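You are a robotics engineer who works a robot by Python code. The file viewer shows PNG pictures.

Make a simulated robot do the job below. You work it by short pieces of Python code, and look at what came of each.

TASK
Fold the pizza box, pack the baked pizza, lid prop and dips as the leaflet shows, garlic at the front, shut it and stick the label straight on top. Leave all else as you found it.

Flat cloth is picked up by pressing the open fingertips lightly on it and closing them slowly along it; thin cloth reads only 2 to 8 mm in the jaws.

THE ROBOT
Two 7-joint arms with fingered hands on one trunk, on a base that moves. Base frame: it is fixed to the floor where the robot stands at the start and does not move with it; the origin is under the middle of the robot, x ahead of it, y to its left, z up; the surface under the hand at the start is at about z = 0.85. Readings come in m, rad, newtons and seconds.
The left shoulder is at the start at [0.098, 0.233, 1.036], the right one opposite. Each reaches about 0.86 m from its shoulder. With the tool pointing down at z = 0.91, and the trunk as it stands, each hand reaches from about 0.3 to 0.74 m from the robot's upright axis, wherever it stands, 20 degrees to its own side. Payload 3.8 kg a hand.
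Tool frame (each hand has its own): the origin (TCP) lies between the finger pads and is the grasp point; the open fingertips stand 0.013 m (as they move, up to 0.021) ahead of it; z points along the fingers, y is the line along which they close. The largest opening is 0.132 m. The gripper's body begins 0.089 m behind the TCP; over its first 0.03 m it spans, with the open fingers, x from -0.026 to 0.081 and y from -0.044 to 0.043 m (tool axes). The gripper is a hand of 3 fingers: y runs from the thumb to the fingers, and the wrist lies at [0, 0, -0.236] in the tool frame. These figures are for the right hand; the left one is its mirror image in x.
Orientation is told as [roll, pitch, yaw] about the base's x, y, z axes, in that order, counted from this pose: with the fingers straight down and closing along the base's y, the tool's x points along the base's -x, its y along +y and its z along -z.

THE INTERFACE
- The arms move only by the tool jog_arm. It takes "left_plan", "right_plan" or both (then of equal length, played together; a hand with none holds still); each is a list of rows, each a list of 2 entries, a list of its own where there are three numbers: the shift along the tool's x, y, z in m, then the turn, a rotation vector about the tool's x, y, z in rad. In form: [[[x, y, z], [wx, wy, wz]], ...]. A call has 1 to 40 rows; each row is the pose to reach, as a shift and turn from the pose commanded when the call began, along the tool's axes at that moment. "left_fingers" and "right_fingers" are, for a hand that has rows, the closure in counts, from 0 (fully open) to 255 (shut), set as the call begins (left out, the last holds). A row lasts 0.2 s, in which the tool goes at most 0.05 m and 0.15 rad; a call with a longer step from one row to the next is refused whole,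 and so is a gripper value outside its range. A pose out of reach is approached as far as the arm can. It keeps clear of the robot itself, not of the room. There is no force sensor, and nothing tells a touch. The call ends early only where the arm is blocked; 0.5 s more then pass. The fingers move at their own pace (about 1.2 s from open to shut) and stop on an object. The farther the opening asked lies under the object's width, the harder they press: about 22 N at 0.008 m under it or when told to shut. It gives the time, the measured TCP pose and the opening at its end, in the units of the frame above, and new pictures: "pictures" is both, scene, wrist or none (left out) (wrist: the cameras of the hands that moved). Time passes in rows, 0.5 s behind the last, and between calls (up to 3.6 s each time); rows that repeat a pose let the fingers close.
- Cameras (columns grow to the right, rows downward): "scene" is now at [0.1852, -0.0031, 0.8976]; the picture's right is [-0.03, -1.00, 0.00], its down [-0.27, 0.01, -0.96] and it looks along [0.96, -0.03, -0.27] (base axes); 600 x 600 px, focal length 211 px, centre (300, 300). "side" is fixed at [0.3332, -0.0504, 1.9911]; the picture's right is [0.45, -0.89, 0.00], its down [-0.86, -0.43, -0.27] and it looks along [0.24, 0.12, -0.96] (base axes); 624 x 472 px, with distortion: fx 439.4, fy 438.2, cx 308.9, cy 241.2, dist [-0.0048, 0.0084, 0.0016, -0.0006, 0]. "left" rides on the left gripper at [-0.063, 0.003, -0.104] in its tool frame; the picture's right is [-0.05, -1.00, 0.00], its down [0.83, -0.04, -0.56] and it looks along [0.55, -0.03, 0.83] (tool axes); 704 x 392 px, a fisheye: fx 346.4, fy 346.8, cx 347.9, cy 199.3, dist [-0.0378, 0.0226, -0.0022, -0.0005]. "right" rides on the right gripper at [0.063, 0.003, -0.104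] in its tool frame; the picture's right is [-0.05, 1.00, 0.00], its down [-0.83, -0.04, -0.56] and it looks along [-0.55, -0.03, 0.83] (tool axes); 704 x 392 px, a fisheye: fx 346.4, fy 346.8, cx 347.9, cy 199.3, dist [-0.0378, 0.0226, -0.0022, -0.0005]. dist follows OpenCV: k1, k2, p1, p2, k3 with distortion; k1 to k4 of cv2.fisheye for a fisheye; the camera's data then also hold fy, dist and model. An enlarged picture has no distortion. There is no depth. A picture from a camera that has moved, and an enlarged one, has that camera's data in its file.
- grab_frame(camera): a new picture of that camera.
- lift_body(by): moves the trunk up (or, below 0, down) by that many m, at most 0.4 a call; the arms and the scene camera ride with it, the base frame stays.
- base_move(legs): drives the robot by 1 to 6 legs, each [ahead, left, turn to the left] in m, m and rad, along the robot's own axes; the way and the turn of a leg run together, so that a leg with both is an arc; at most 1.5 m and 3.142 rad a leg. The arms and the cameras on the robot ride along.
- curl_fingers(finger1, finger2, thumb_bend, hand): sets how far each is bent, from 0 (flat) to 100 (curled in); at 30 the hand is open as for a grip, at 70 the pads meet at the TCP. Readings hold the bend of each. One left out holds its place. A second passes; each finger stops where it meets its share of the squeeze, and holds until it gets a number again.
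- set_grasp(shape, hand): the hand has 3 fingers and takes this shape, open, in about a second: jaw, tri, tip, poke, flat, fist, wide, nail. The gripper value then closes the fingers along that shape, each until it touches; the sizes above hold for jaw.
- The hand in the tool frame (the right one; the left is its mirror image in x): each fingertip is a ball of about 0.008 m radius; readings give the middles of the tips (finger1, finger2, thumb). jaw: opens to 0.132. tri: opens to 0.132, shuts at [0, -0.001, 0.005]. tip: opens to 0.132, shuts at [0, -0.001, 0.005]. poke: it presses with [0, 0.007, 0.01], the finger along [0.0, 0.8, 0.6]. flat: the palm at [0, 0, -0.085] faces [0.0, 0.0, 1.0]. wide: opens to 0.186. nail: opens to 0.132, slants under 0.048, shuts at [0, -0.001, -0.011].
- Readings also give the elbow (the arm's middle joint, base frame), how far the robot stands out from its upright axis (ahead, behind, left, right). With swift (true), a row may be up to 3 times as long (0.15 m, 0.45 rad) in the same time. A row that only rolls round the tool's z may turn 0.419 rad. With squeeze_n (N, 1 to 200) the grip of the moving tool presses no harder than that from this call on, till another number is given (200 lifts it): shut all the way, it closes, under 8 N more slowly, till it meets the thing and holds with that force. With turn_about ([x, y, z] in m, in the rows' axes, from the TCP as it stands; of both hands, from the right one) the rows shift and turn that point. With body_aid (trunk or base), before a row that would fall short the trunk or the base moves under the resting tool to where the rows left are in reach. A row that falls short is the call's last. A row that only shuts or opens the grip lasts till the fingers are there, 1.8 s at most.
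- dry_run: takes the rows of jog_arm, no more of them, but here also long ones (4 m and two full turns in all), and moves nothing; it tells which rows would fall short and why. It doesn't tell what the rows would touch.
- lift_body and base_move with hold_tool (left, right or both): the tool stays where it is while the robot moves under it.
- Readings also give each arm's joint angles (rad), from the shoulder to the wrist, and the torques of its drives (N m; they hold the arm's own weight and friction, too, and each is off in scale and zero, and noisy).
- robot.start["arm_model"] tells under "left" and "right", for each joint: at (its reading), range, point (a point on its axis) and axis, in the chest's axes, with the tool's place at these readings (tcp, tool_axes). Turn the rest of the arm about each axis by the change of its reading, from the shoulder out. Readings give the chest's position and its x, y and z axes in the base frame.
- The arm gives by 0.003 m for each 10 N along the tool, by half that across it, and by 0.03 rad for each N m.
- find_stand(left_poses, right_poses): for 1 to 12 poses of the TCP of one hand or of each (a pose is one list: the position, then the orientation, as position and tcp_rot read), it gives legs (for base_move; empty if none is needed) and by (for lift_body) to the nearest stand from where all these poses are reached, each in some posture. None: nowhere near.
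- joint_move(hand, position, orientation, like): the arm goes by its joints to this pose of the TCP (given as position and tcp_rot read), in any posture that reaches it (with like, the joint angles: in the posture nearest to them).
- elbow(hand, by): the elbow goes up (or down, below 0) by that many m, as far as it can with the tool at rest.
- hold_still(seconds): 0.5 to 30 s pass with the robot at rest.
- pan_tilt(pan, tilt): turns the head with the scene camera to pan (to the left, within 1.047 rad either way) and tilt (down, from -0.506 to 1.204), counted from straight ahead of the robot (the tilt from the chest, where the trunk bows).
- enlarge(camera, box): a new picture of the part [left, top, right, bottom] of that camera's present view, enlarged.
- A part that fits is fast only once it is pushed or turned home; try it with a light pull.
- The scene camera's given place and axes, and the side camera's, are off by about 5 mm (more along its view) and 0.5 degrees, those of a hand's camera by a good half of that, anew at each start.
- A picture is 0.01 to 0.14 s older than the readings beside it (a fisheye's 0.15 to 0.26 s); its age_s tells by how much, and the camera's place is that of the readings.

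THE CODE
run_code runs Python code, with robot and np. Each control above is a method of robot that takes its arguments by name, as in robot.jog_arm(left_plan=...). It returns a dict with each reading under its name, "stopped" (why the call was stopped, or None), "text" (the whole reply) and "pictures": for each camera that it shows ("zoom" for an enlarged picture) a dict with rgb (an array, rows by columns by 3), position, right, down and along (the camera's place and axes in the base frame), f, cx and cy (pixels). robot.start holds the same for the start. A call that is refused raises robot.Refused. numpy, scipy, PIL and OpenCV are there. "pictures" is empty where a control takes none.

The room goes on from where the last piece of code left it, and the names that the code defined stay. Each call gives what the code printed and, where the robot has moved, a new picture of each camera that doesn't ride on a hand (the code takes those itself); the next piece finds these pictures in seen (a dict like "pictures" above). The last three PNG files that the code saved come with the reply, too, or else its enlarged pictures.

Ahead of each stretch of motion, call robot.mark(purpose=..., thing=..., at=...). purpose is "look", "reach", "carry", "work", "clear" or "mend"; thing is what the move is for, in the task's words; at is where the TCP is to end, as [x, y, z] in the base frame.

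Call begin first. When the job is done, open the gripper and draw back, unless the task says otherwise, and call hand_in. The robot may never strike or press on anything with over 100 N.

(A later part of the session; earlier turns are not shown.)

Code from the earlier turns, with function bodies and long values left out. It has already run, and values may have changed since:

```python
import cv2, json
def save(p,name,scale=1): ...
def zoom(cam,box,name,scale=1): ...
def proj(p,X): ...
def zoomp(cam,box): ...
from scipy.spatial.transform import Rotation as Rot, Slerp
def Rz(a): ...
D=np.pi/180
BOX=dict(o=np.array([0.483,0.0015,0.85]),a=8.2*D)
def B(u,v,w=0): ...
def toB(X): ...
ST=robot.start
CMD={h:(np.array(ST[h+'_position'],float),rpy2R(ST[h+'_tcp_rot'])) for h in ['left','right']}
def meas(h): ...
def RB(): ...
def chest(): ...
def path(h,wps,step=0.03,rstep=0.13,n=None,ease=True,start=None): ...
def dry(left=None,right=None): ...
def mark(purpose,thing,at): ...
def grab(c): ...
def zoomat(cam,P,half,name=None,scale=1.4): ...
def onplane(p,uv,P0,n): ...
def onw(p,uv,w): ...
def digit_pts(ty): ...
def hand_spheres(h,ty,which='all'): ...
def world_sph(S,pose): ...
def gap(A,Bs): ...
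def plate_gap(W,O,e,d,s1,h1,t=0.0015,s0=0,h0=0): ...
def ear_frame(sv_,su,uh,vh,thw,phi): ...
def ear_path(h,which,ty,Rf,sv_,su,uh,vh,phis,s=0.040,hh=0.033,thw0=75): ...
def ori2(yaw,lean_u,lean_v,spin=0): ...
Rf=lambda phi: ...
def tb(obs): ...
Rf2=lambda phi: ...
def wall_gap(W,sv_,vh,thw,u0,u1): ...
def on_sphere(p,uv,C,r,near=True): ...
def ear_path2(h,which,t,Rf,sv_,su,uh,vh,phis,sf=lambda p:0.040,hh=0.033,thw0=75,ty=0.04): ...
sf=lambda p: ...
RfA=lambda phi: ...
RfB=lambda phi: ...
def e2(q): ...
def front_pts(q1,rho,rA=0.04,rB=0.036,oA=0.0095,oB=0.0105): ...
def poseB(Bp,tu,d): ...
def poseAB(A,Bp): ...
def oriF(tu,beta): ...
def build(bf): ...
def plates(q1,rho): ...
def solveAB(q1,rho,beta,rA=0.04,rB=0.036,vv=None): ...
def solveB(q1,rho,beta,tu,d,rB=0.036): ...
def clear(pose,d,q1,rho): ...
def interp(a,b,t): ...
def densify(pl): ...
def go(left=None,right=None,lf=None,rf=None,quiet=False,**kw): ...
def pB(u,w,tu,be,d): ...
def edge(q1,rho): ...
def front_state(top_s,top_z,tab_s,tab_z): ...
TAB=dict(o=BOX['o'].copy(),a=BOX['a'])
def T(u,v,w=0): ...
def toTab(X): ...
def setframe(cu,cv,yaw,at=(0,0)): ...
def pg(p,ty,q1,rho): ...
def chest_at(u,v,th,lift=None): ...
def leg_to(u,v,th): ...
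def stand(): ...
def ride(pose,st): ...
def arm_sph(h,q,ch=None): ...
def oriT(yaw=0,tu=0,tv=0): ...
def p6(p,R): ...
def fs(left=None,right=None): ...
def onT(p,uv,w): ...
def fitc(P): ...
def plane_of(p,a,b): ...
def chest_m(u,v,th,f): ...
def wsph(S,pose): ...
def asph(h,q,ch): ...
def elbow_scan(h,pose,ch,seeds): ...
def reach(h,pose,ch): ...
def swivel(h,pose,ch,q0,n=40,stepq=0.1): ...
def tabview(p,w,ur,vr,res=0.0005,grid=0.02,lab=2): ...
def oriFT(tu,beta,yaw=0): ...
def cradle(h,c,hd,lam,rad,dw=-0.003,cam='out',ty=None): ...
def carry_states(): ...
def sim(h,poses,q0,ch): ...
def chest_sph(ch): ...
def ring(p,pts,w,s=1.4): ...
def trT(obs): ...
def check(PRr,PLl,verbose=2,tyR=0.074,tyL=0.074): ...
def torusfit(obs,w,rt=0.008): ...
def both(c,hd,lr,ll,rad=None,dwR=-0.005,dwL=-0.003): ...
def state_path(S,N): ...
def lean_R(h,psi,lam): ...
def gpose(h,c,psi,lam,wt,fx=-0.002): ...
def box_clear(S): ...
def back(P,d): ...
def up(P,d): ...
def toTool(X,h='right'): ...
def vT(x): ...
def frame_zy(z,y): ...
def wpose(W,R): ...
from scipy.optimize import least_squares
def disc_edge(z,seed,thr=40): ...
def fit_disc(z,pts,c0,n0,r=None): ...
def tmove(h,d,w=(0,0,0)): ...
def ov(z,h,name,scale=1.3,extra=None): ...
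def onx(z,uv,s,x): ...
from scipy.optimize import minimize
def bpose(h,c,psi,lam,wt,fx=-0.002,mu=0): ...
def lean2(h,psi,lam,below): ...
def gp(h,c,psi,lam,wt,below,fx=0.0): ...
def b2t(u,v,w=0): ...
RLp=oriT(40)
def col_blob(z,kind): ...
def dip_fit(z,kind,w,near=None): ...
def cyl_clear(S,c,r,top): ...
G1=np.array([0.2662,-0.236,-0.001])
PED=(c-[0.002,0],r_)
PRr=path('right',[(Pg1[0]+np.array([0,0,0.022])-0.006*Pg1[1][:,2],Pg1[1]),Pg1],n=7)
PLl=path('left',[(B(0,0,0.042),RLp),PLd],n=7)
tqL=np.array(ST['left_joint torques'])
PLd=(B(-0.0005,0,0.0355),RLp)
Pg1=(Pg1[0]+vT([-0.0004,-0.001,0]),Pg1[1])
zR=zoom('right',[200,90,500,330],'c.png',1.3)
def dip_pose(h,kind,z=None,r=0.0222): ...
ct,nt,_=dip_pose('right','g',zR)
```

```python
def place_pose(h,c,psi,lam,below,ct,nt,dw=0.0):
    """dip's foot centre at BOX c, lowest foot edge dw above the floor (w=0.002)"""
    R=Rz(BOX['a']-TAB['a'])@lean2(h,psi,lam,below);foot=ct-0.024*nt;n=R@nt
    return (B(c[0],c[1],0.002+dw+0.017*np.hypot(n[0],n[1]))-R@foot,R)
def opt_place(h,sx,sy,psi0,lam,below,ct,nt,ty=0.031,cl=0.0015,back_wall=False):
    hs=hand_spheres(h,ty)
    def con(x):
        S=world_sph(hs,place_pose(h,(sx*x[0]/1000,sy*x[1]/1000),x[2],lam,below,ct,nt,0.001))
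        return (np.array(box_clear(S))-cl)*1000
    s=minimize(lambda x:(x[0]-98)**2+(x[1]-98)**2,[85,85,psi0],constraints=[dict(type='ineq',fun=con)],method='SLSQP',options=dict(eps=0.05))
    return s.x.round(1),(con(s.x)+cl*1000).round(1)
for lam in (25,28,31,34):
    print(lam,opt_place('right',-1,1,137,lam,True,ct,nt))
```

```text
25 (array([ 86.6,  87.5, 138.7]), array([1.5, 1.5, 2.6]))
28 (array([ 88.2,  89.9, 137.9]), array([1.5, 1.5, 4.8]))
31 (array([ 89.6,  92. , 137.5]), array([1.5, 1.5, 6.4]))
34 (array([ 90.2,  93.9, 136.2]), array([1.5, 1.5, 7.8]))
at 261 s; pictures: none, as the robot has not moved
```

```python
PFL=place_pose('right',(-0.089,0.090),137.5,30,True,ct,nt,0.001)
PFLa=(PFL[0]+np.array([0,0,0.022])-0.03*PFL[1][:,2],PFL[1])
S_=Slerp([0,1],Rot.from_matrix([CMD['right'][1],PFL[1]]))
PRr=path('right',[(T(0.235,-0.205,0.095),S_(0.2).as_matrix()),(T(0.10,-0.06,0.115),S_(0.7).as_matrix()),(T(-0.025,0.055,0.10),PFL[1]),PFLa],step=0.035)
Lpark=(T(-0.06,0.33,0.17),oriT(20,10,0))
PLl=path('left',[(T(0.005,0.05,0.115),RLp),(T(-0.02,0.18,0.155),oriT(32,4,0)),Lpark],n=12)
print(len(PRr),toB(PFL[0]),toB(PFLa[0]))
check(PRr,PLl,2,0.026,0.04)
r=dry(left=PLl,right=PRr)
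```

```text
17 [-0.08644363  0.08908821  0.02407415] [-0.07538447  0.07895436  0.07205491]
0 R e0.000 d0.568 [ 0.111 -0.364  0.379] [ 1.5  1.4 -1.8  1.1 -0.7  1.6 -0.8] | L e0.000 d0.472 [-0.18  0.11  0.54] [ 2.6  0.  -2.3  1.6 -0.2  0.7 -0.4] gap 0.217 body -0.008 minv -0.416
2 R e0.000 d0.534 [ 0.096 -0.385  0.402] [ 1.6  1.5 -1.8  1.3 -0.7  1.5 -0.7] | L e0.000 d0.454 [-0.2   0.14  0.57] [ 2.7  0.1 -2.3  1.7 -0.3  0.7 -0.5] gap 0.258 body 0.011 minv -0.437
4 R e0.000 d0.492 [ 0.085 -0.397  0.414] [ 1.6  1.6 -1.8  1.5 -0.7  1.4 -0.4] | L e0.000 d0.427 [-0.22  0.18  0.59] [ 2.7  0.3 -2.4  1.8 -0.3  0.7 -0.6] gap 0.273 body 0.038 minv -0.449
6 R e0.000 d0.443 [ 0.082 -0.399  0.422] [ 1.7  1.6 -1.8  1.8 -0.8  1.2 -0.2] | L e0.000 d0.405 [-0.25  0.23  0.61] [ 2.7  0.5 -2.4  1.9 -0.4  0.6 -0.8] gap 0.274 body 0.067 minv -0.451
8 R e0.000 d0.396 [ 0.087 -0.387  0.428] [ 1.7  1.6 -1.8  2.  -0.8  1.1  0.1] | L e0.000 d0.390 [-0.28  0.28  0.61] [ 2.7  0.6 -2.5  2.  -0.5  0.6 -0.9] gap 0.266 body 0.094 minv -0.440
10 R e0.000 d0.358 [ 0.1   -0.361  0.432] [ 1.8  1.5 -1.8  2.1 -0.9  0.9  0.4] | L e0.000 d0.385 [-0.31  0.33  0.6 ] [ 2.6  0.8 -2.5  2.  -0.7  0.6 -1. ] gap 0.257 body 0.124 minv -0.413
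12 R e0.000 d0.332 [ 0.115 -0.321  0.437] [ 1.8  1.4 -1.8  2.2 -1.1  0.7  0.7] | L e0.000 d0.385 [-0.33  0.35  0.59] [ 2.6  0.9 -2.5  2.  -0.8  0.6 -1. ] gap 0.229 body 0.114 minv -0.373
14 R e0.000 d0.322 [ 0.124 -0.271  0.442] [ 1.9  1.2 -1.9  2.3 -1.2  0.6  0.9] | L e0.000 d0.385 [-0.33  0.35  0.59] [ 2.6  0.9 -2.5  2.  -0.8  0.6 -1. ] gap 0.189 body 0.089 minv -0.323
16 R e0.000 d0.328 [ 0.129 -0.215  0.437] [ 1.9  1.  -1.9  2.2 -1.3  0.5  1.1] | L e0.000 d0.385 [-0.33  0.35  0.59] [ 2.6  0.9 -2.5  2.  -0.8  0.6 -1. ] gap 0.161 body 0.077 minv -0.275
dry: every row is in reach
at 261 s; pictures: scene, side
```

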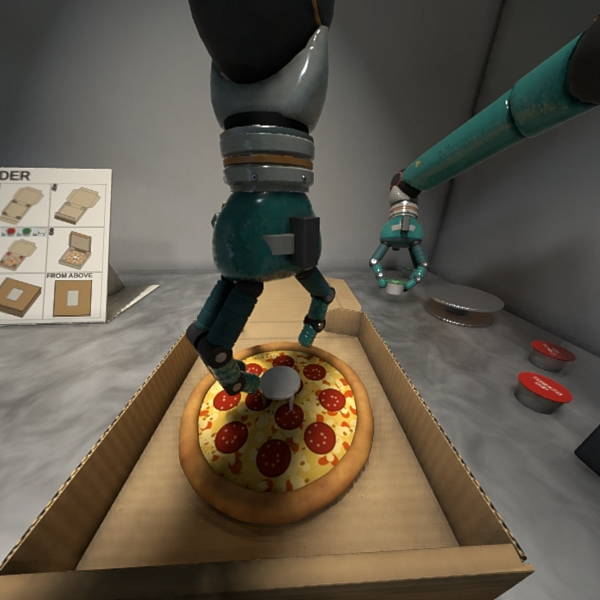

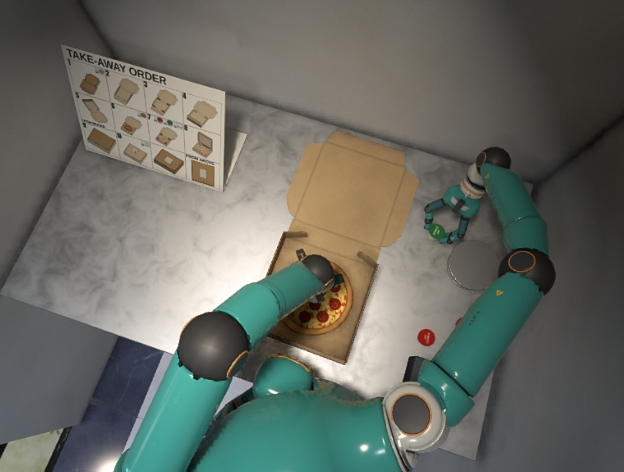

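```python
PRr=path('right',[(T(0.25,-0.195,0.095),S_(0.15).as_matrix()),(T(0.135,-0.035,0.115),S_(0.6).as_matrix()),(T(-0.015,0.06,0.10),PFL[1]),PFLa],step=0.035)
a=sim('right',PRr,ST['right_joint angles'],chest());print(min(x[2][1] for x in a))
mark('carry','garlic dip',PFL[0])
go(left=PLl,right=PRr)
ct,nt,zR=dip_pose('right','g')
pR=grab('right');save(pR,'a.png',1.6)
zS=zoomat('side',B(-0.08,0.08,0.03),55,'b.png',1.6)
```

```text
-0.3674025908820215
left B [-77.4 313.2 169.6] err [ 0.3 -0.6 -0.4] roterr [ 0.1 -0.   0.2] w 0.0596 elb [-372.  385.  544.] q [ 2.37  1.09 -2.2   2.   -1.13  0.87 -0.77]
    tips(B) [[-81.2, 352.7, 172.4], [-102.3, 344.3, 168.5], [-64.0, 277.0, 176.0]] tq [13.83, 0.94, 3.19, -0.19, -0.38, -0.21, -0.23]
right B [-76.3  78.8  72.7] err [-0.9 -0.2  0.6] roterr [0.1 0.1 0.1] w 0.032 elb [ 118. -221.  446.] q [ 1.95  1.01 -1.98  2.24 -1.3   0.47  1.09]
    tips(B) [[-86.3, 56.5, 63.0], [-102.8, 69.1, 74.6], [-60.8, 99.0, 68.9]] tq [12.21, 2.64, 5.29, -0.17, -0.01, -0.51, 0.05]
lid centre(tool) [-0.0015 -0.0004 -0.0056] normal(tool) [-0.394 -0.017 -0.919] lean -23.2 side -1.0 world tilt [ 5.8 -4. ] B [-0.0749  0.078   0.0783] res 0.00007
at 265 s; pictures: scene, side, a.png, b.png
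```

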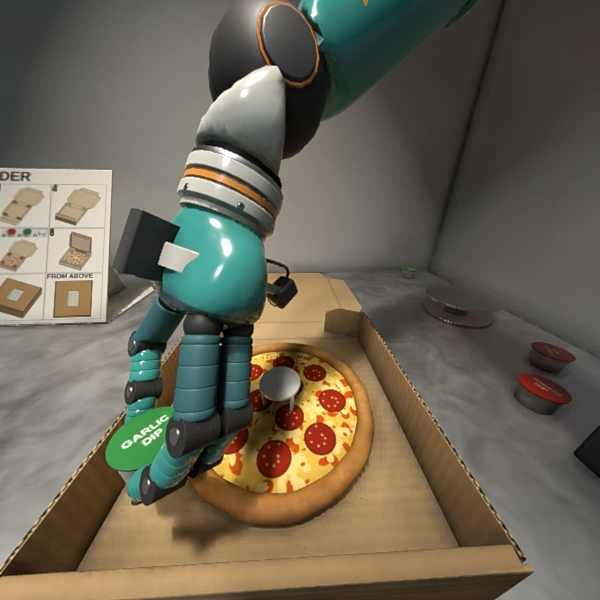

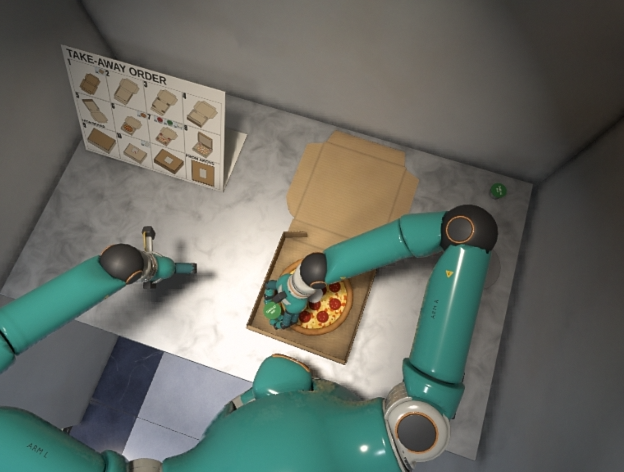

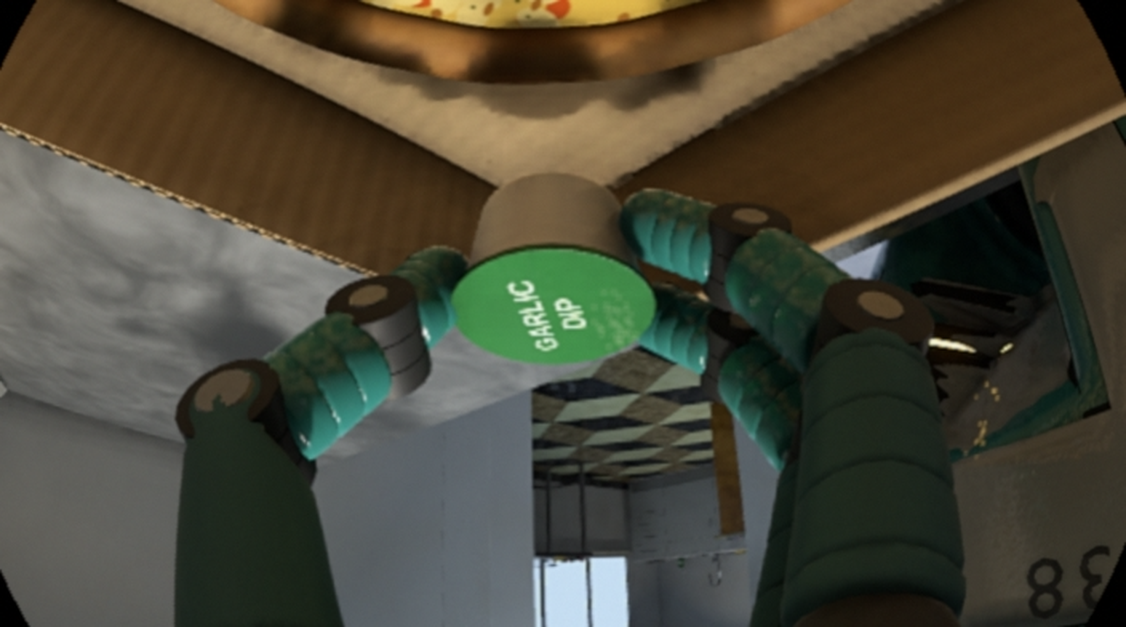

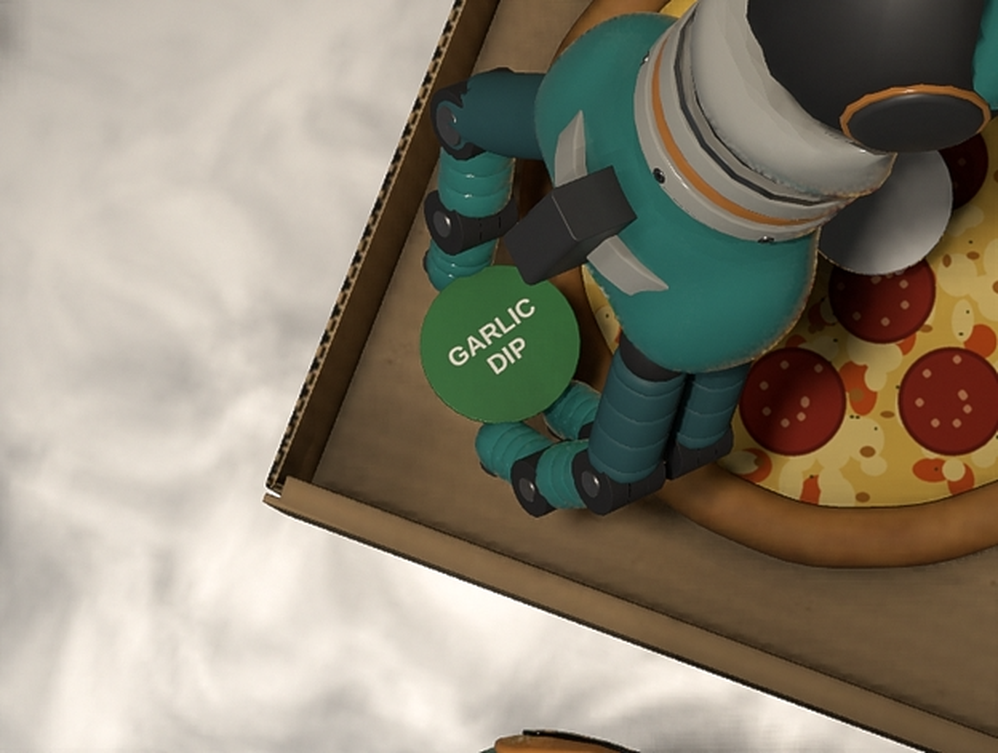

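```python
def onB(p,uv,w,s=1): return toB(onplane(p,np.array(uv)/s,B(0,0,w),np.array([0,0,1.])))
for nm,w,pts in [('left wall foot',0.002,[(200,33),(330,100),(480,182)]),('left wall top',0.054,[(20,135),(200,207),(365,273)]),('front foot',0.002,[(630,180),(780,92),(900,22)]),('front top',0.058,[(830,238),(980,170),(1110,106)]),('crust',0.008,[(330,32),(440,72),(540,83),(680,62),(790,25)])]:
    X=np.array([onB(pR,uv,w,1.6) for uv in pts]);print(nm,X[:,:2].round(4).tolist(),np.hypot(X[:,0],X[:,1]).round(4) if nm=='crust' else '')
for lam in (27,29,31):
    print(lam,opt_place('right',-1,1,137,lam,True,ct,nt))
```

```text
left wall foot [[0.021, 0.1243], [-0.0272, 0.1259], [-0.0896, 0.1274]] 
left wall top [[0.0526, 0.1292], [-0.0023, 0.1285], [-0.0526, 0.1288]] 
front foot [[-0.1279, 0.0896], [-0.1262, 0.0261], [-0.1232, -0.0204]] 
front top [[-0.1254, 0.0274], [-0.1246, -0.0174], [-0.1227, -0.0589]] 
crust [[-0.0137, 0.0979], [-0.0463, 0.0913], [-0.07, 0.076], [-0.0912, 0.0426], [-0.0995, 0.0105]] [0.0988 0.1024 0.1034 0.1007 0.1001]
27 (array([ 87. ,  88.1, 139.4]), array([1.5, 1.5, 3.2]))
29 (array([ 87.1,  90.6, 137.5]), array([1.5, 1.5, 5.2]))
31 (array([ 88.1,  91.8, 137.5]), array([1.5, 1.5, 6.1]))
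at 265 s; pictures: none, as the robot has not moved
```

```python
PFL=place_pose('right',(-0.087,0.090),137.5,29,True,ct,nt,0.0)
Pm=(PFL[0]+np.array([0,0,0.012])-0.004*PFL[1][:,2],PFL[1])
PRr=path('right',[Pm,PFL],step=0.012)
hs=hand_spheres('right',0.0255)
print([np.round(np.array(box_clear(world_sph(hs,p)))*1000,1).tolist() for p in PRr])
go(right=PRr)
ct,nt,zR=dip_pose('right','g')
pR=grab('right');save(pR,'a.png',1.6)
zS=zoomat('side',B(-0.08,0.08,0.03),45,'b.png',1.6)
zH=zoomat('scene',B(-0.085,0.088,0.015),100,'c.png',1.6)
```

```text
[[19.5, 16.2, 28.8], [15.2, 11.5, 22.1], [11.7, 8.9, 15.0], [8.3, 6.7, 9.0], [5.9, 4.8, 5.7], [3.1, 3.1, 3.3]]
right B [-87.4  87.4  22.5] err [-1.1 -2.   0.5] roterr [-0.2  0.1  0.2] w 0.0322 elb [ 122. -180.  428.] q [ 1.91  0.86 -2.07  2.19 -1.52  0.36  1.29]
    tips(B) [[-97.2, 64.9, 13.1], [-113.2, 78.3, 24.2], [-71.8, 107.6, 18.6]] tq [11.7, 3.75, 4.43, -0.15, -0.11, -0.23, -0.05]
lid centre(tool) [ 0.0077  0.0032 -0.0229] normal(tool) [-0.489 -0.03  -0.872] lean -29.3 side -1.7 world tilt [1.  1.6] B [-0.0763  0.0731  0.0388] res 0.00059
at 267 s; pictures: scene, side, a.png, b.png, c.png
```

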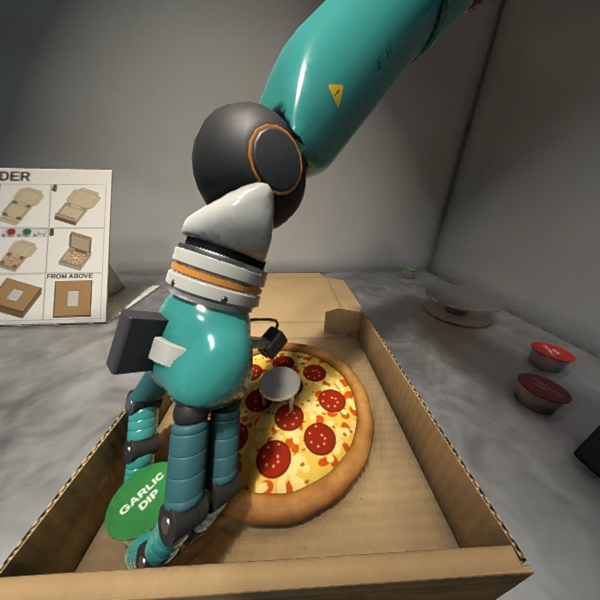

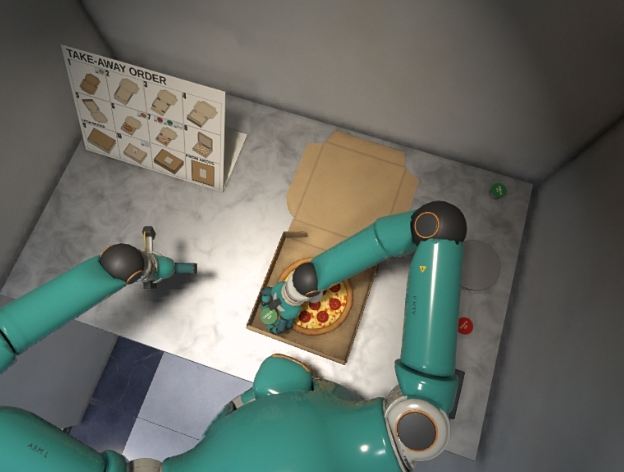

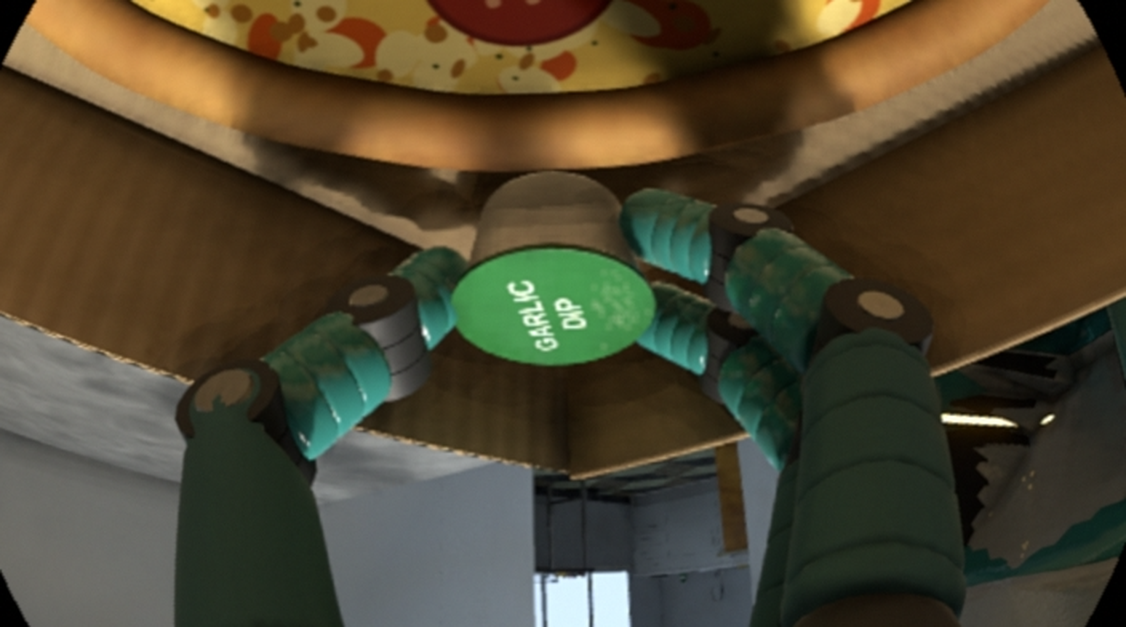

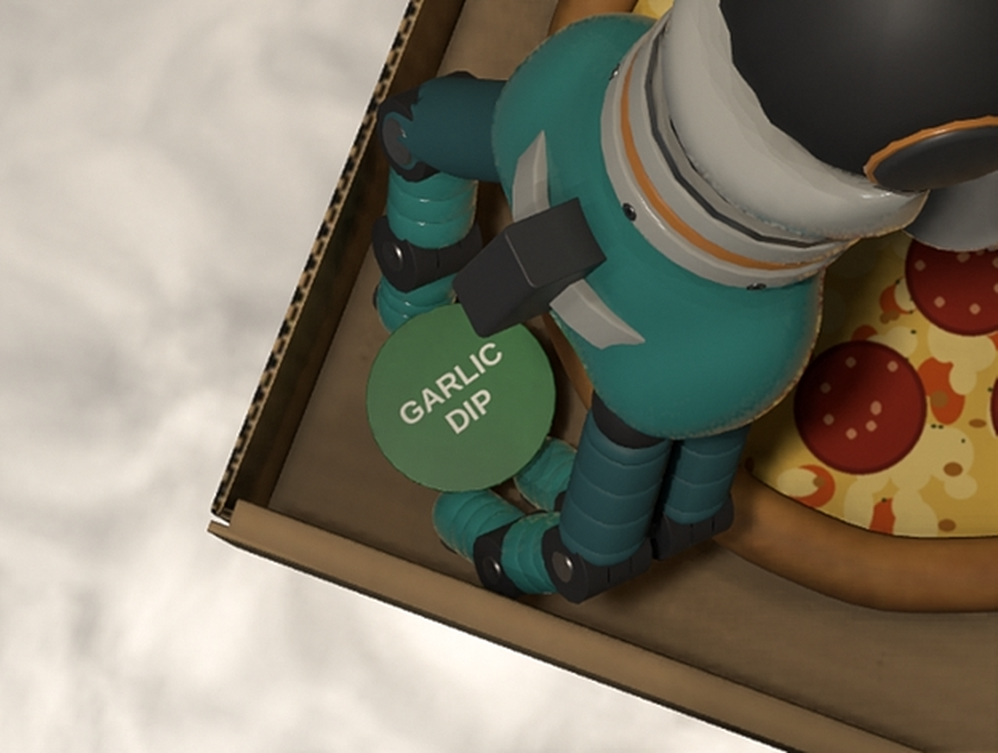

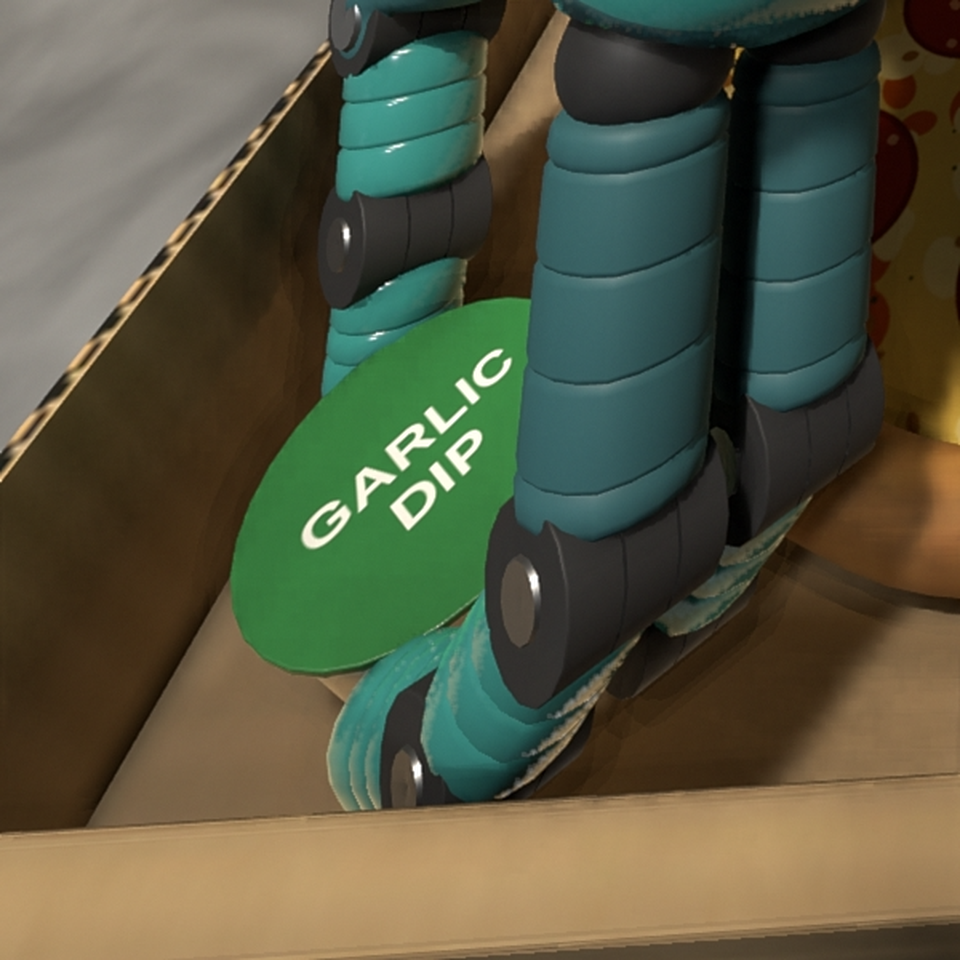

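```python
P2=(PFL[0]+RB()@np.array([0.0007,0.004,-0.001]),PFL[1])
go(right=[P2],quiet=True)
mark('clear','garlic dip',back(P2,0.06)[0])
zax=P2[1][:,2]
go(right=[P2,P2]+[(P2[0]-d*zax+np.array([0,0,e]),P2[1]) for d,e in [(0.004,0.001),(0.014,0.003),(0.030,0.007),(0.05,0.012)]],rf=167)
pR=grab('right');save(pR,'a.png',1.6)
zS=zoomat('side',B(-0.08,0.08,0.03),45,'b.png',1.6)
c=dip_fit(zoomp('right',[230,0,470,180]),'g',0.027);print(toB(T(c[0],c[1],0)),c[2])
c=dip_fit(zS,'g',0.026);print(toB(T(c[0],c[1],0)),c[2])
```

```text
right B [-67.   75.   77.1] err [ 0.7 -1.9  0.4] roterr [-0.2 -0.1  0.1] w 0.0461 elb [ 117. -230.  454.] q [ 1.96  1.03 -1.98  2.24 -1.27  0.5   1.07]
    tips(B) [[-81.5, 46.7, 67.4], [-97.3, 61.0, 78.7], [-46.9, 100.9, 74.0]] tq [11.42, 2.32, 5.54, -0.65, 0.13, -0.33, -0.03]
[-0.08717879  0.09504661  0.        ] 0.0224
Traceback (most recent call last):
  File "code185", line 9, in <module>
    c=dip_fit(zS,'g',0.026);print(toB(T(c[0],c[1],0)),c[2])
  File "code174", line 14, in dip_fit
    c=cs[0][:,0].astype(float);P=np.array([onT(z,uv,w)[:2] for uv in c[::3]])
      ~~^^^
IndexError: list index out of range
at 270 s; pictures: scene, side, a.png, b.png
```

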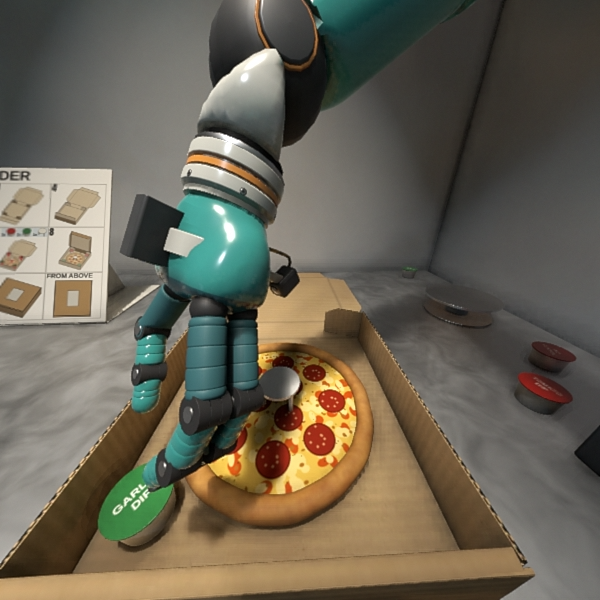

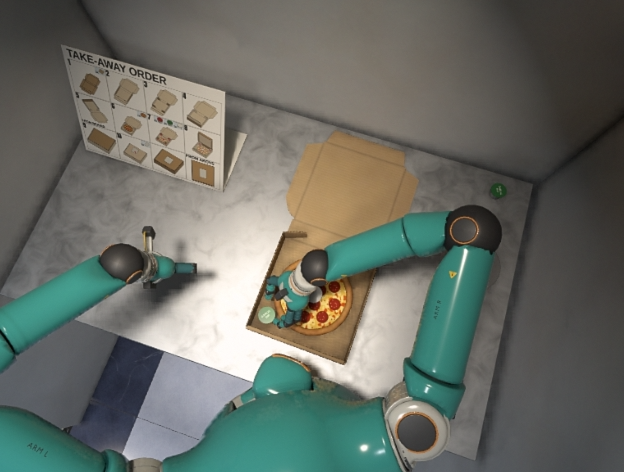

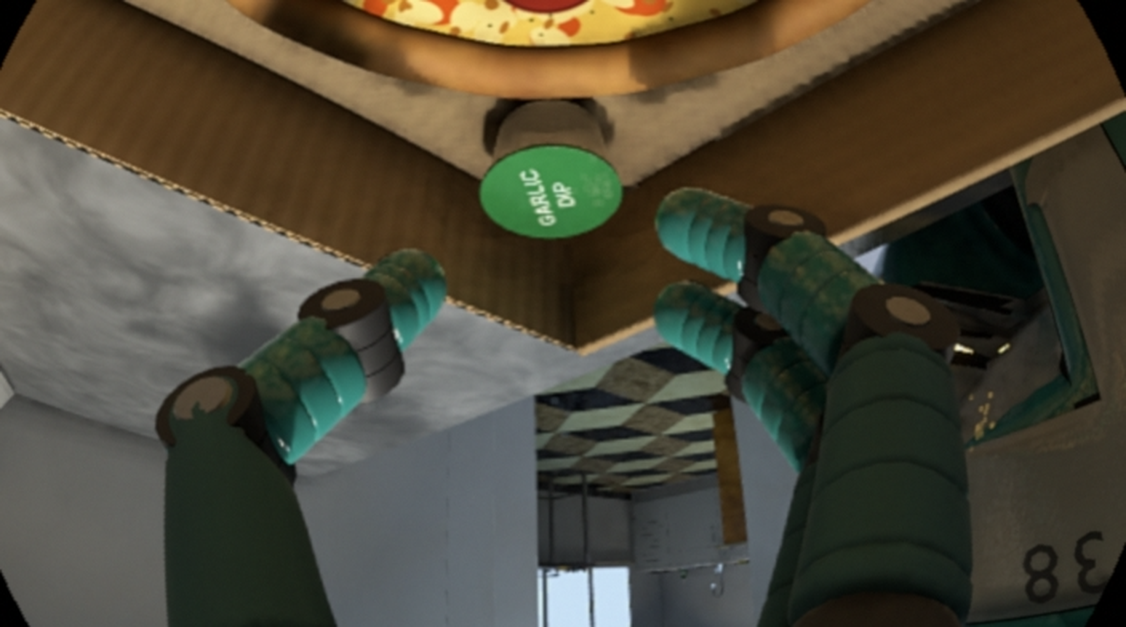

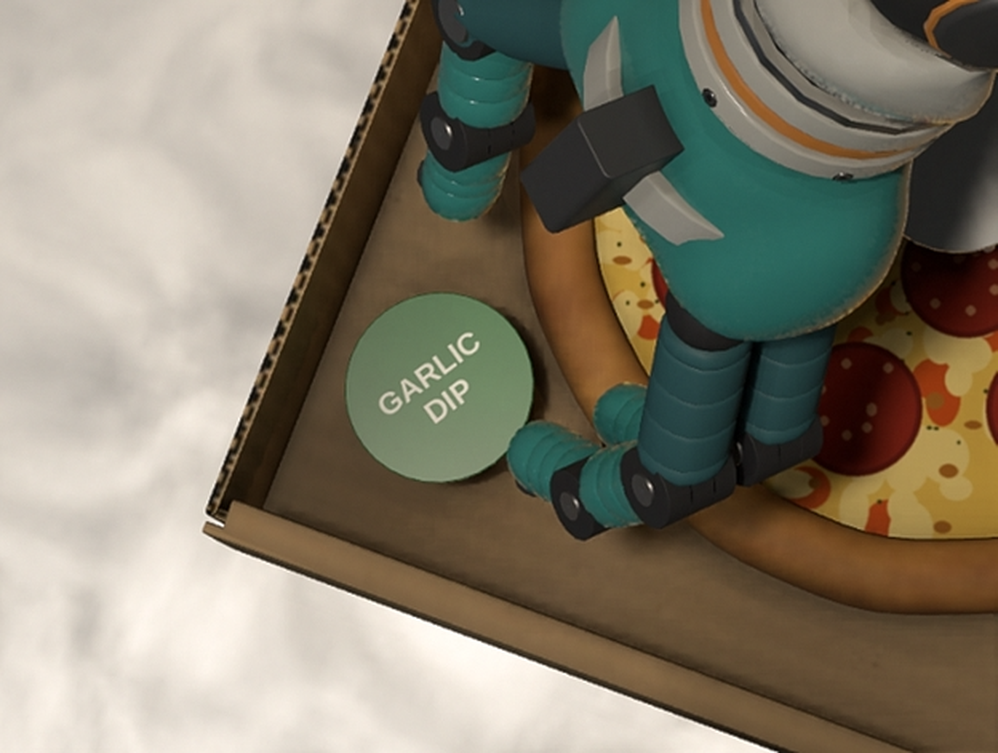

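```python
zS=zoomat('side',T(0.45,-0.377,0.024),16,'b.png',1.4);print(dip_fit(zS,'g',0.023))
ct0=np.array([-0.0015,0,-0.005]);nt0=np.array([-np.sin(24*D),0,-np.cos(24*D)])
G2=np.array([0.450,-0.377,-0.001])
ch=chest()
for psi in (-60,-45,-30,-15,0):
    P=gp('right',G2,psi,32,0.018,False);S=wsph(hand_spheres('right',0.04),P);print(psi,round(reach('right',P,ch)[0],3),reach('right',P,ch)[2].round(3),'max u',(S[:,0]+S[:,3]).max().round(3),'min v',(S[:,1]-S[:,3]).min().round(3),round(cyl_clear(S,PED[0],PED[1],0.036),3))
mir=np.array([-1,1,1])
for lam in (27,30): print(lam,opt_place('right',-1,-1,221,lam,False,ct0*mir,nt0*mir))
Pg2=gp('right',G2,-25,32,0.018,False)
Pg2a=(Pg2[0]+np.array([0,0,0.03])-0.02*Pg2[1][:,2],Pg2[1])
S_=Slerp([0,1],Rot.from_matrix([CMD['right'][1],Pg2[1]]))
PRr=path('right',[(T(0.0,0.06,0.115),S_(0.1).as_matrix()),(T(0.2,-0.08,0.13),S_(0.5).as_matrix()),(T(0.37,-0.28,0.10),S_(0.9).as_matrix()),Pg2a],step=0.04)
check(PRr,None,2,0.04,0.04)
PFR=place_pose('right',(-0.088,-0.089),223,30,False,ct0*mir,nt0*mir)
PFRa=(PFR[0]+np.array([0,0,0.022])-0.03*PFR[1][:,2],PFR[1])
S3=Slerp([0,1],Rot.from_matrix([Pg2[1],PFR[1]]))
PR2=path('right',[(T(0.38,-0.29,0.10),S3(0.1).as_matrix()),(T(0.17,-0.13,0.125),S3(0.55).as_matrix()),(T(-0.02,-0.06,0.105),S3(0.97).as_matrix()),PFRa],step=0.04,start=Pg2a)
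check(PRr+PR2+[PFR],None,2,0.03,0.04)
```

```text
[ 0.4491 -0.3757  0.0215]
-60 0.589 [ 0.386 -0.267  0.221] max u 0.5 min v -0.416 0.089
-45 0.565 [ 0.36  -0.287  0.221] max u 0.49 min v -0.422 0.093
-30 0.549 [ 0.34  -0.313  0.221] max u 0.481 min v -0.431 0.094
-15 0.543 [ 0.327 -0.344  0.221] max u 0.471 min v -0.441 0.085
0 0.547 [ 0.323 -0.377  0.221] max u 0.47 min v -0.446 0.084
27 (array([ 87. ,  88.1, 220.6]), array([1.5, 1.5, 3.3]))
30 (array([ 87.4,  91.6, 222.9]), array([1.5, 1.5, 6. ]))
0 R e0.000 d0.330 [ 0.122 -0.235  0.46 ] [ 2.   1.1 -2.   2.2 -1.2  0.6  1. ] | L e0.000 d0.384 [-0.35  0.41  0.54] [ 2.4  1.1 -2.2  2.  -1.1  0.9 -0.8] gap 0.168 body 0.081 minv -0.287
2 R e0.000 d0.338 [ 0.115 -0.269  0.471] [ 2.   1.2 -1.9  2.2 -1.1  0.8  0.8] | L e0.000 d0.384 [-0.35  0.41  0.54] [ 2.4  1.1 -2.2  2.  -1.1  0.9 -0.8] gap 0.196 body 0.113 minv -0.321
4 R e0.000 d0.353 [ 0.108 -0.294  0.475] [ 2.1  1.3 -2.   2.1 -1.1  0.9  0.7] | L e0.000 d0.384 [-0.35  0.41  0.54] [ 2.4  1.1 -2.2  2.  -1.1  0.9 -0.8] gap 0.240 body 0.148 minv -0.347
6 R e0.000 d0.373 [ 0.101 -0.318  0.476] [ 2.1  1.4 -2.   2.1 -1.2  1.   0.6] | L e0.000 d0.384 [-0.35  0.41  0.54] [ 2.4  1.1 -2.2  2.  -1.1  0.9 -0.8] gap 0.295 body 0.160 minv -0.371
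8 R e0.000 d0.394 [ 0.094 -0.34   0.474] [ 2.1  1.4 -2.   2.  -1.3  1.1  0.4] | L e0.000 d0.384 [-0.35  0.41  0.54] [ 2.4  1.1 -2.2  2.  -1.1  0.9 -0.8] gap 0.352 body 0.160 minv -0.392
10 R e0.000 d0.412 [ 0.086 -0.361  0.469] [ 2.1  1.5 -2.1  1.9 -1.4  1.2  0.3] | L e0.000 d0.384 [-0.35  0.41  0.54] [ 2.4  1.1 -2.2  2.  -1.1  0.9 -0.8] gap 0.413 body 0.160 minv -0.413
12 R e0.000 d0.428 [ 0.078 -0.383  0.46 ] [ 2.1  1.6 -2.1  1.8 -1.5  1.1  0.1] | L e0.000 d0.384 [-0.35  0.41  0.54] [ 2.4  1.1 -2.2  2.  -1.1  0.9 -0.8] gap 0.469 body 0.160 minv -0.435
14 R e0.000 d0.446 [ 0.071 -0.4    0.451] [ 2.   1.6 -2.2  1.8 -1.7  1.1  0. ] | L e0.000 d0.384 [-0.35  0.41  0.54] [ 2.4  1.1 -2.2  2.  -1.1  0.9 -0.8] gap 0.514 body 0.160 minv -0.452
16 R e0.000 d0.467 [ 0.069 -0.408  0.443] [ 2.   1.7 -2.2  1.7 -1.8  1.  -0. ] | L e0.000 d0.384 [-0.35  0.41  0.54] [ 2.4  1.1 -2.2  2.  -1.1  0.9 -0.8] gap 0.523 body 0.160 minv -0.460
18 R e0.000 d0.496 [ 0.073 -0.407  0.434] [ 1.9  1.6 -2.2  1.5 -1.8  0.9 -0.2] | L e0.000 d0.384 [-0.35  0.41  0.54] [ 2.4  1.1 -2.2  2.  -1.1  0.9 -0.8] gap 0.523 body 0.160 minv -0.460
20 R e0.000 d0.526 [ 0.081 -0.401  0.421] [ 1.8  1.6 -2.3  1.4 -1.7  0.7 -0.3] | L e0.000 d0.384 [-0.35  0.41  0.54] [ 2.4  1.1 -2.2  2.  -1.1  0.9 -0.8] gap 0.521 body 0.160 minv -0.453
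0 R e0.000 d0.330 [ 0.122 -0.235  0.46 ] [ 2.   1.1 -2.   2.2 -1.2  0.6  1. ] | L e0.000 d0.384 [-0.35  0.41  0.54] [ 2.4  1.1 -2.2  2.  -1.1  0.9 -0.8] gap 0.169 body 0.083 minv -0.287
2 R e0.000 d0.338 [ 0.115 -0.269  0.471] [ 2.   1.2 -1.9  2.2 -1.1  0.8  0.8] | L e0.000 d0.384 [-0.35  0.41  0.54] [ 2.4  1.1 -2.2  2.  -1.1  0.9 -0.8] gap 0.197 body 0.114 minv -0.321
4 R e0.000 d0.353 [ 0.108 -0.294  0.475] [ 2.1  1.3 -2.   2.1 -1.1  0.9  0.7] | L e0.000 d0.384 [-0.35  0.41  0.54] [ 2.4  1.1 -2.2  2.  -1.1  0.9 -0.8] gap 0.241 body 0.152 minv -0.347
6 R e0.000 d0.373 [ 0.101 -0.318  0.476] [ 2.1  1.4 -2.   2.1 -1.2  1.   0.6] | L e0.000 d0.384 [-0.35  0.41  0.54] [ 2.4  1.1 -2.2  2.  -1.1  0.9 -0.8] gap 0.295 body 0.160 minv -0.371
8 R e0.000 d0.394 [ 0.094 -0.34   0.474] [ 2.1  1.4 -2.   2.  -1.3  1.1  0.4] | L e0.000 d0.384 [-0.35  0.41  0.54] [ 2.4  1.1 -2.2  2.  -1.1  0.9 -0.8] gap 0.352 body 0.160 minv -0.392
10 R e0.000 d0.412 [ 0.086 -0.361  0.469] [ 2.1  1.5 -2.1  1.9 -1.4  1.2  0.3] | L e0.000 d0.384 [-0.35  0.41  0.54] [ 2.4  1.1 -2.2  2.  -1.1  0.9 -0.8] gap 0.413 body 0.160 minv -0.413
12 R e0.000 d0.428 [ 0.078 -0.383  0.46 ] [ 2.1  1.6 -2.1  1.8 -1.5  1.1  0.1] | L e0.000 d0.384 [-0.35  0.41  0.54] [ 2.4  1.1 -2.2  2.  -1.1  0.9 -0.8] gap 0.469 body 0.160 minv -0.435
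14 R e0.000 d0.446 [ 0.071 -0.4    0.451] [ 2.   1.6 -2.2  1.8 -1.7  1.1  0. ] | L e0.000 d0.384 [-0.35  0.41  0.54] [ 2.4  1.1 -2.2  2.  -1.1  0.9 -0.8] gap 0.514 body 0.160 minv -0.452
16 R e0.000 d0.467 [ 0.069 -0.408  0.443] [ 2.   1.7 -2.2  1.7 -1.8  1.  -0. ] | L e0.000 d0.384 [-0.35  0.41  0.54] [ 2.4  1.1 -2.2  2.  -1.1  0.9 -0.8] gap 0.523 body 0.160 minv -0.460
18 R e0.000 d0.496 [ 0.073 -0.407  0.434] [ 1.9  1.6 -2.2  1.5 -1.8  0.9 -0.2] | L e0.000 d0.384 [-0.35  0.41  0.54] [ 2.4  1.1 -2.2  2.  -1.1  0.9 -0.8] gap 0.523 body 0.160 minv -0.460
20 R e0.000 d0.526 [ 0.081 -0.401  0.421] [ 1.8  1.6 -2.3  1.4 -1.7  0.7 -0.3] | L e0.000 d0.384 [-0.35  0.41  0.54] [ 2.4  1.1 -2.2  2.  -1.1  0.9 -0.8] gap 0.521 body 0.160 minv -0.453
22 R e0.000 d0.494 [ 0.079 -0.397  0.435] [ 1.9  1.6 -2.3  1.5 -1.8  0.9  0. ] | L e0.000 d0.384 [-0.35  0.41  0.54] [ 2.4  1.1 -2.2  2.  -1.1  0.9 -0.8] gap 0.519 body 0.160 minv -0.449
24 R e0.000 d0.464 [ 0.083 -0.384  0.446] [ 2.   1.6 -2.2  1.7 -1.9  1.1  0.3] | L e0.000 d0.384 [-0.35  0.41  0.54] [ 2.4  1.1 -2.2  2.  -1.1  0.9 -0.8] gap 0.514 body 0.160 minv -0.437
26 R e0.000 d0.441 [ 0.095 -0.354  0.457] [ 2.   1.5 -2.2  1.8 -1.8  1.3  0.6] | L e0.000 d0.384 [-0.35  0.41  0.54] [ 2.4  1.1 -2.2  2.  -1.1  0.9 -0.8] gap 0.454 body 0.160 minv -0.406
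28 R e0.000 d0.425 [ 0.106 -0.315  0.466] [ 2.   1.3 -2.2  1.8 -1.6  1.5  1. ] | L e0.000 d0.384 [-0.35  0.41  0.54] [ 2.4  1.1 -2.2  2.  -1.1  0.9 -0.8] gap 0.384 body 0.160 minv -0.367
30 R e0.000 d0.415 [ 0.113 -0.277  0.472] [ 2.1  1.2 -2.1  1.9 -1.4  1.6  1.3] | L e0.000 d0.384 [-0.35  0.41  0.54] [ 2.4  1.1 -2.2  2.  -1.1  0.9 -0.8] gap 0.326 body 0.160 minv -0.329
32 R e0.000 d0.406 [ 0.115 -0.251  0.474] [ 2.1  1.1 -2.1  1.9 -1.2  1.6  1.7] | L e0.000 d0.384 [-0.35  0.41  0.54] [ 2.4  1.1 -2.2  2.  -1.1  0.9 -0.8] gap 0.285 body 0.160 minv -0.304
34 R e0.000 d0.395 [ 0.116 -0.234  0.474] [ 2.1  1.1 -2.   2.  -1.1  1.5  2. ] | L e0.000 d0.384 [-0.35  0.41  0.54] [ 2.4  1.1 -2.2  2.  -1.1  0.9 -0.8] gap 0.256 body 0.153 minv -0.286
36 R e0.000 d0.379 [ 0.117 -0.225  0.474] [ 2.1  1.1 -2.   2.  -1.   1.4  2.2] | L e0.000 d0.384 [-0.35  0.41  0.54] [ 2.4  1.1 -2.2  2.  -1.1  0.9 -0.8] gap 0.238 body 0.117 minv -0.278
38 R e0.000 d0.355 [ 0.117 -0.22   0.473] [ 2.   1.1 -2.   2.1 -0.9  1.3  2.5] | L e0.000 d0.384 [-0.35  0.41  0.54] [ 2.4  1.1 -2.2  2.  -1.1  0.9 -0.8] gap 0.228 body 0.087 minv -0.276
40 R e0.000 d0.329 [ 0.121 -0.197  0.458] [ 2.   1.  -2.   2.2 -1.   1.1  2.6] | L e0.000 d0.384 [-0.35  0.41  0.54] [ 2.4  1.1 -2.2  2.  -1.1  0.9 -0.8] gap 0.212 body 0.043 minv -0.268
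41 R e0.000 d0.331 [ 0.128 -0.179  0.429] [ 1.9  0.9 -2.1  2.2 -1.1  1.   2.7] | L e0.000 d0.384 [-0.35  0.41  0.54] [ 2.4  1.1 -2.2  2.  -1.1  0.9 -0.8] gap 0.213 body 0.042 minv -0.261
at 270 s; pictures: b.png
```

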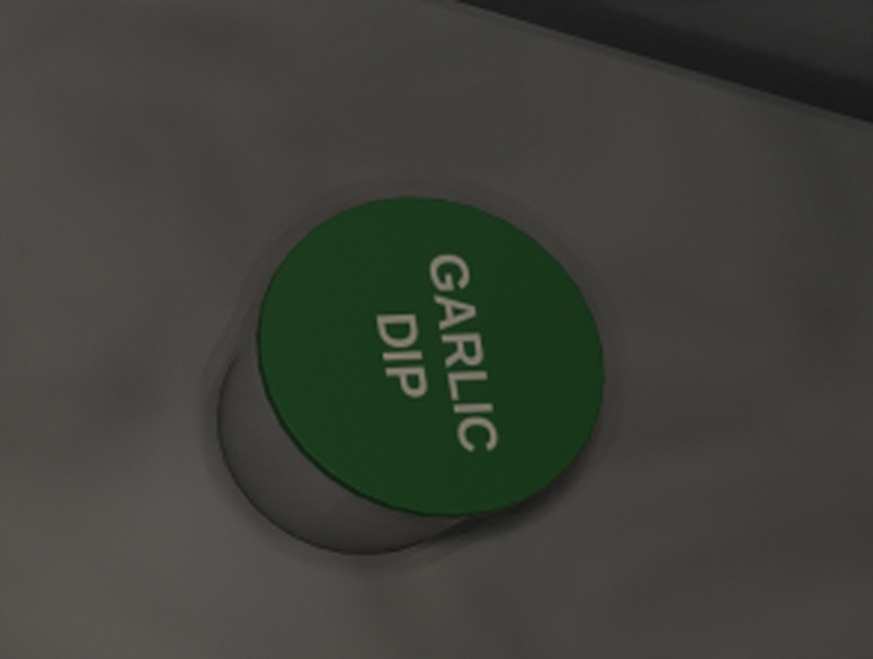

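```python
G2=np.array([0.447,-0.375,-0.001])
Pg2=gp('right',G2,-55,32,0.018,False)
Pg2a=(Pg2[0]+np.array([0,0,0.025])-0.02*Pg2[1][:,2],Pg2[1])
S_=Slerp([0,1],Rot.from_matrix([CMD['right'][1],Pg2[1]]))
PRr=path('right',[(T(0.02,0.065,0.115),S_(0.1).as_matrix()),(T(0.23,-0.05,0.13),S_(0.5).as_matrix()),(T(0.385,-0.26,0.10),S_(0.9).as_matrix()),Pg2a],step=0.04)
a=sim('right',PRr+[Pg2],ST['right_joint angles'],chest());mv=min(x[2][1] for x in a);print(mv,a[-1])
S=wsph(hand_spheres('right',0.04),Pg2);print((S[:,0]+S[:,3]).max(),(S[:,1]-S[:,3]).min())
assert mv>-0.39
r=dry(right=PRr+[Pg2])
mark('reach','garlic dip',Pg2[0])
go(right=PRr,rf=140)
print(toTab(ST['right_elbow']))
zR=zoomat('right',T(*G2[:2],0.02),100,'a.png',1.3)
print([dip_fit(zR,'g',w,T(*G2[:2],0.023)) for w in (0.023,0.025)])
```

```text
-0.33781451280130215 (array([ 1.61619804,  1.30562171, -2.25664257,  1.02880883, -1.49537434,  0.89322373,  0.13164546]), 6.841571145032922e-05, array([ 0.12564924, -0.32609294,  0.37872661]))
0.49311120857874424 -0.4158856243210511
dry: every row is in reach
right B [ 438.  -369.8   63.3] err [ 0.5 -0.8  0.5] roterr [ 0.1  0.2 -0.1] w 0.059 elb [ 114. -360.  399.] q [ 1.67  1.4  -2.13  1.12 -1.61  1.03  0.14]
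    tips(B) [[415.2, -402.8, 65.1], [403.3, -385.7, 52.7], [469.6, -348.5, 59.9]] tq [12.21, 4.69, 3.99, -2.82, -0.56, 0.04, 0.04]
[ 0.11592266 -0.34819378  0.3987    ]
[array([ 0.4471, -0.3753,  0.0221]), array([ 0.447 , -0.3752,  0.0218])]
at 275 s; pictures: scene, side, a.png
```

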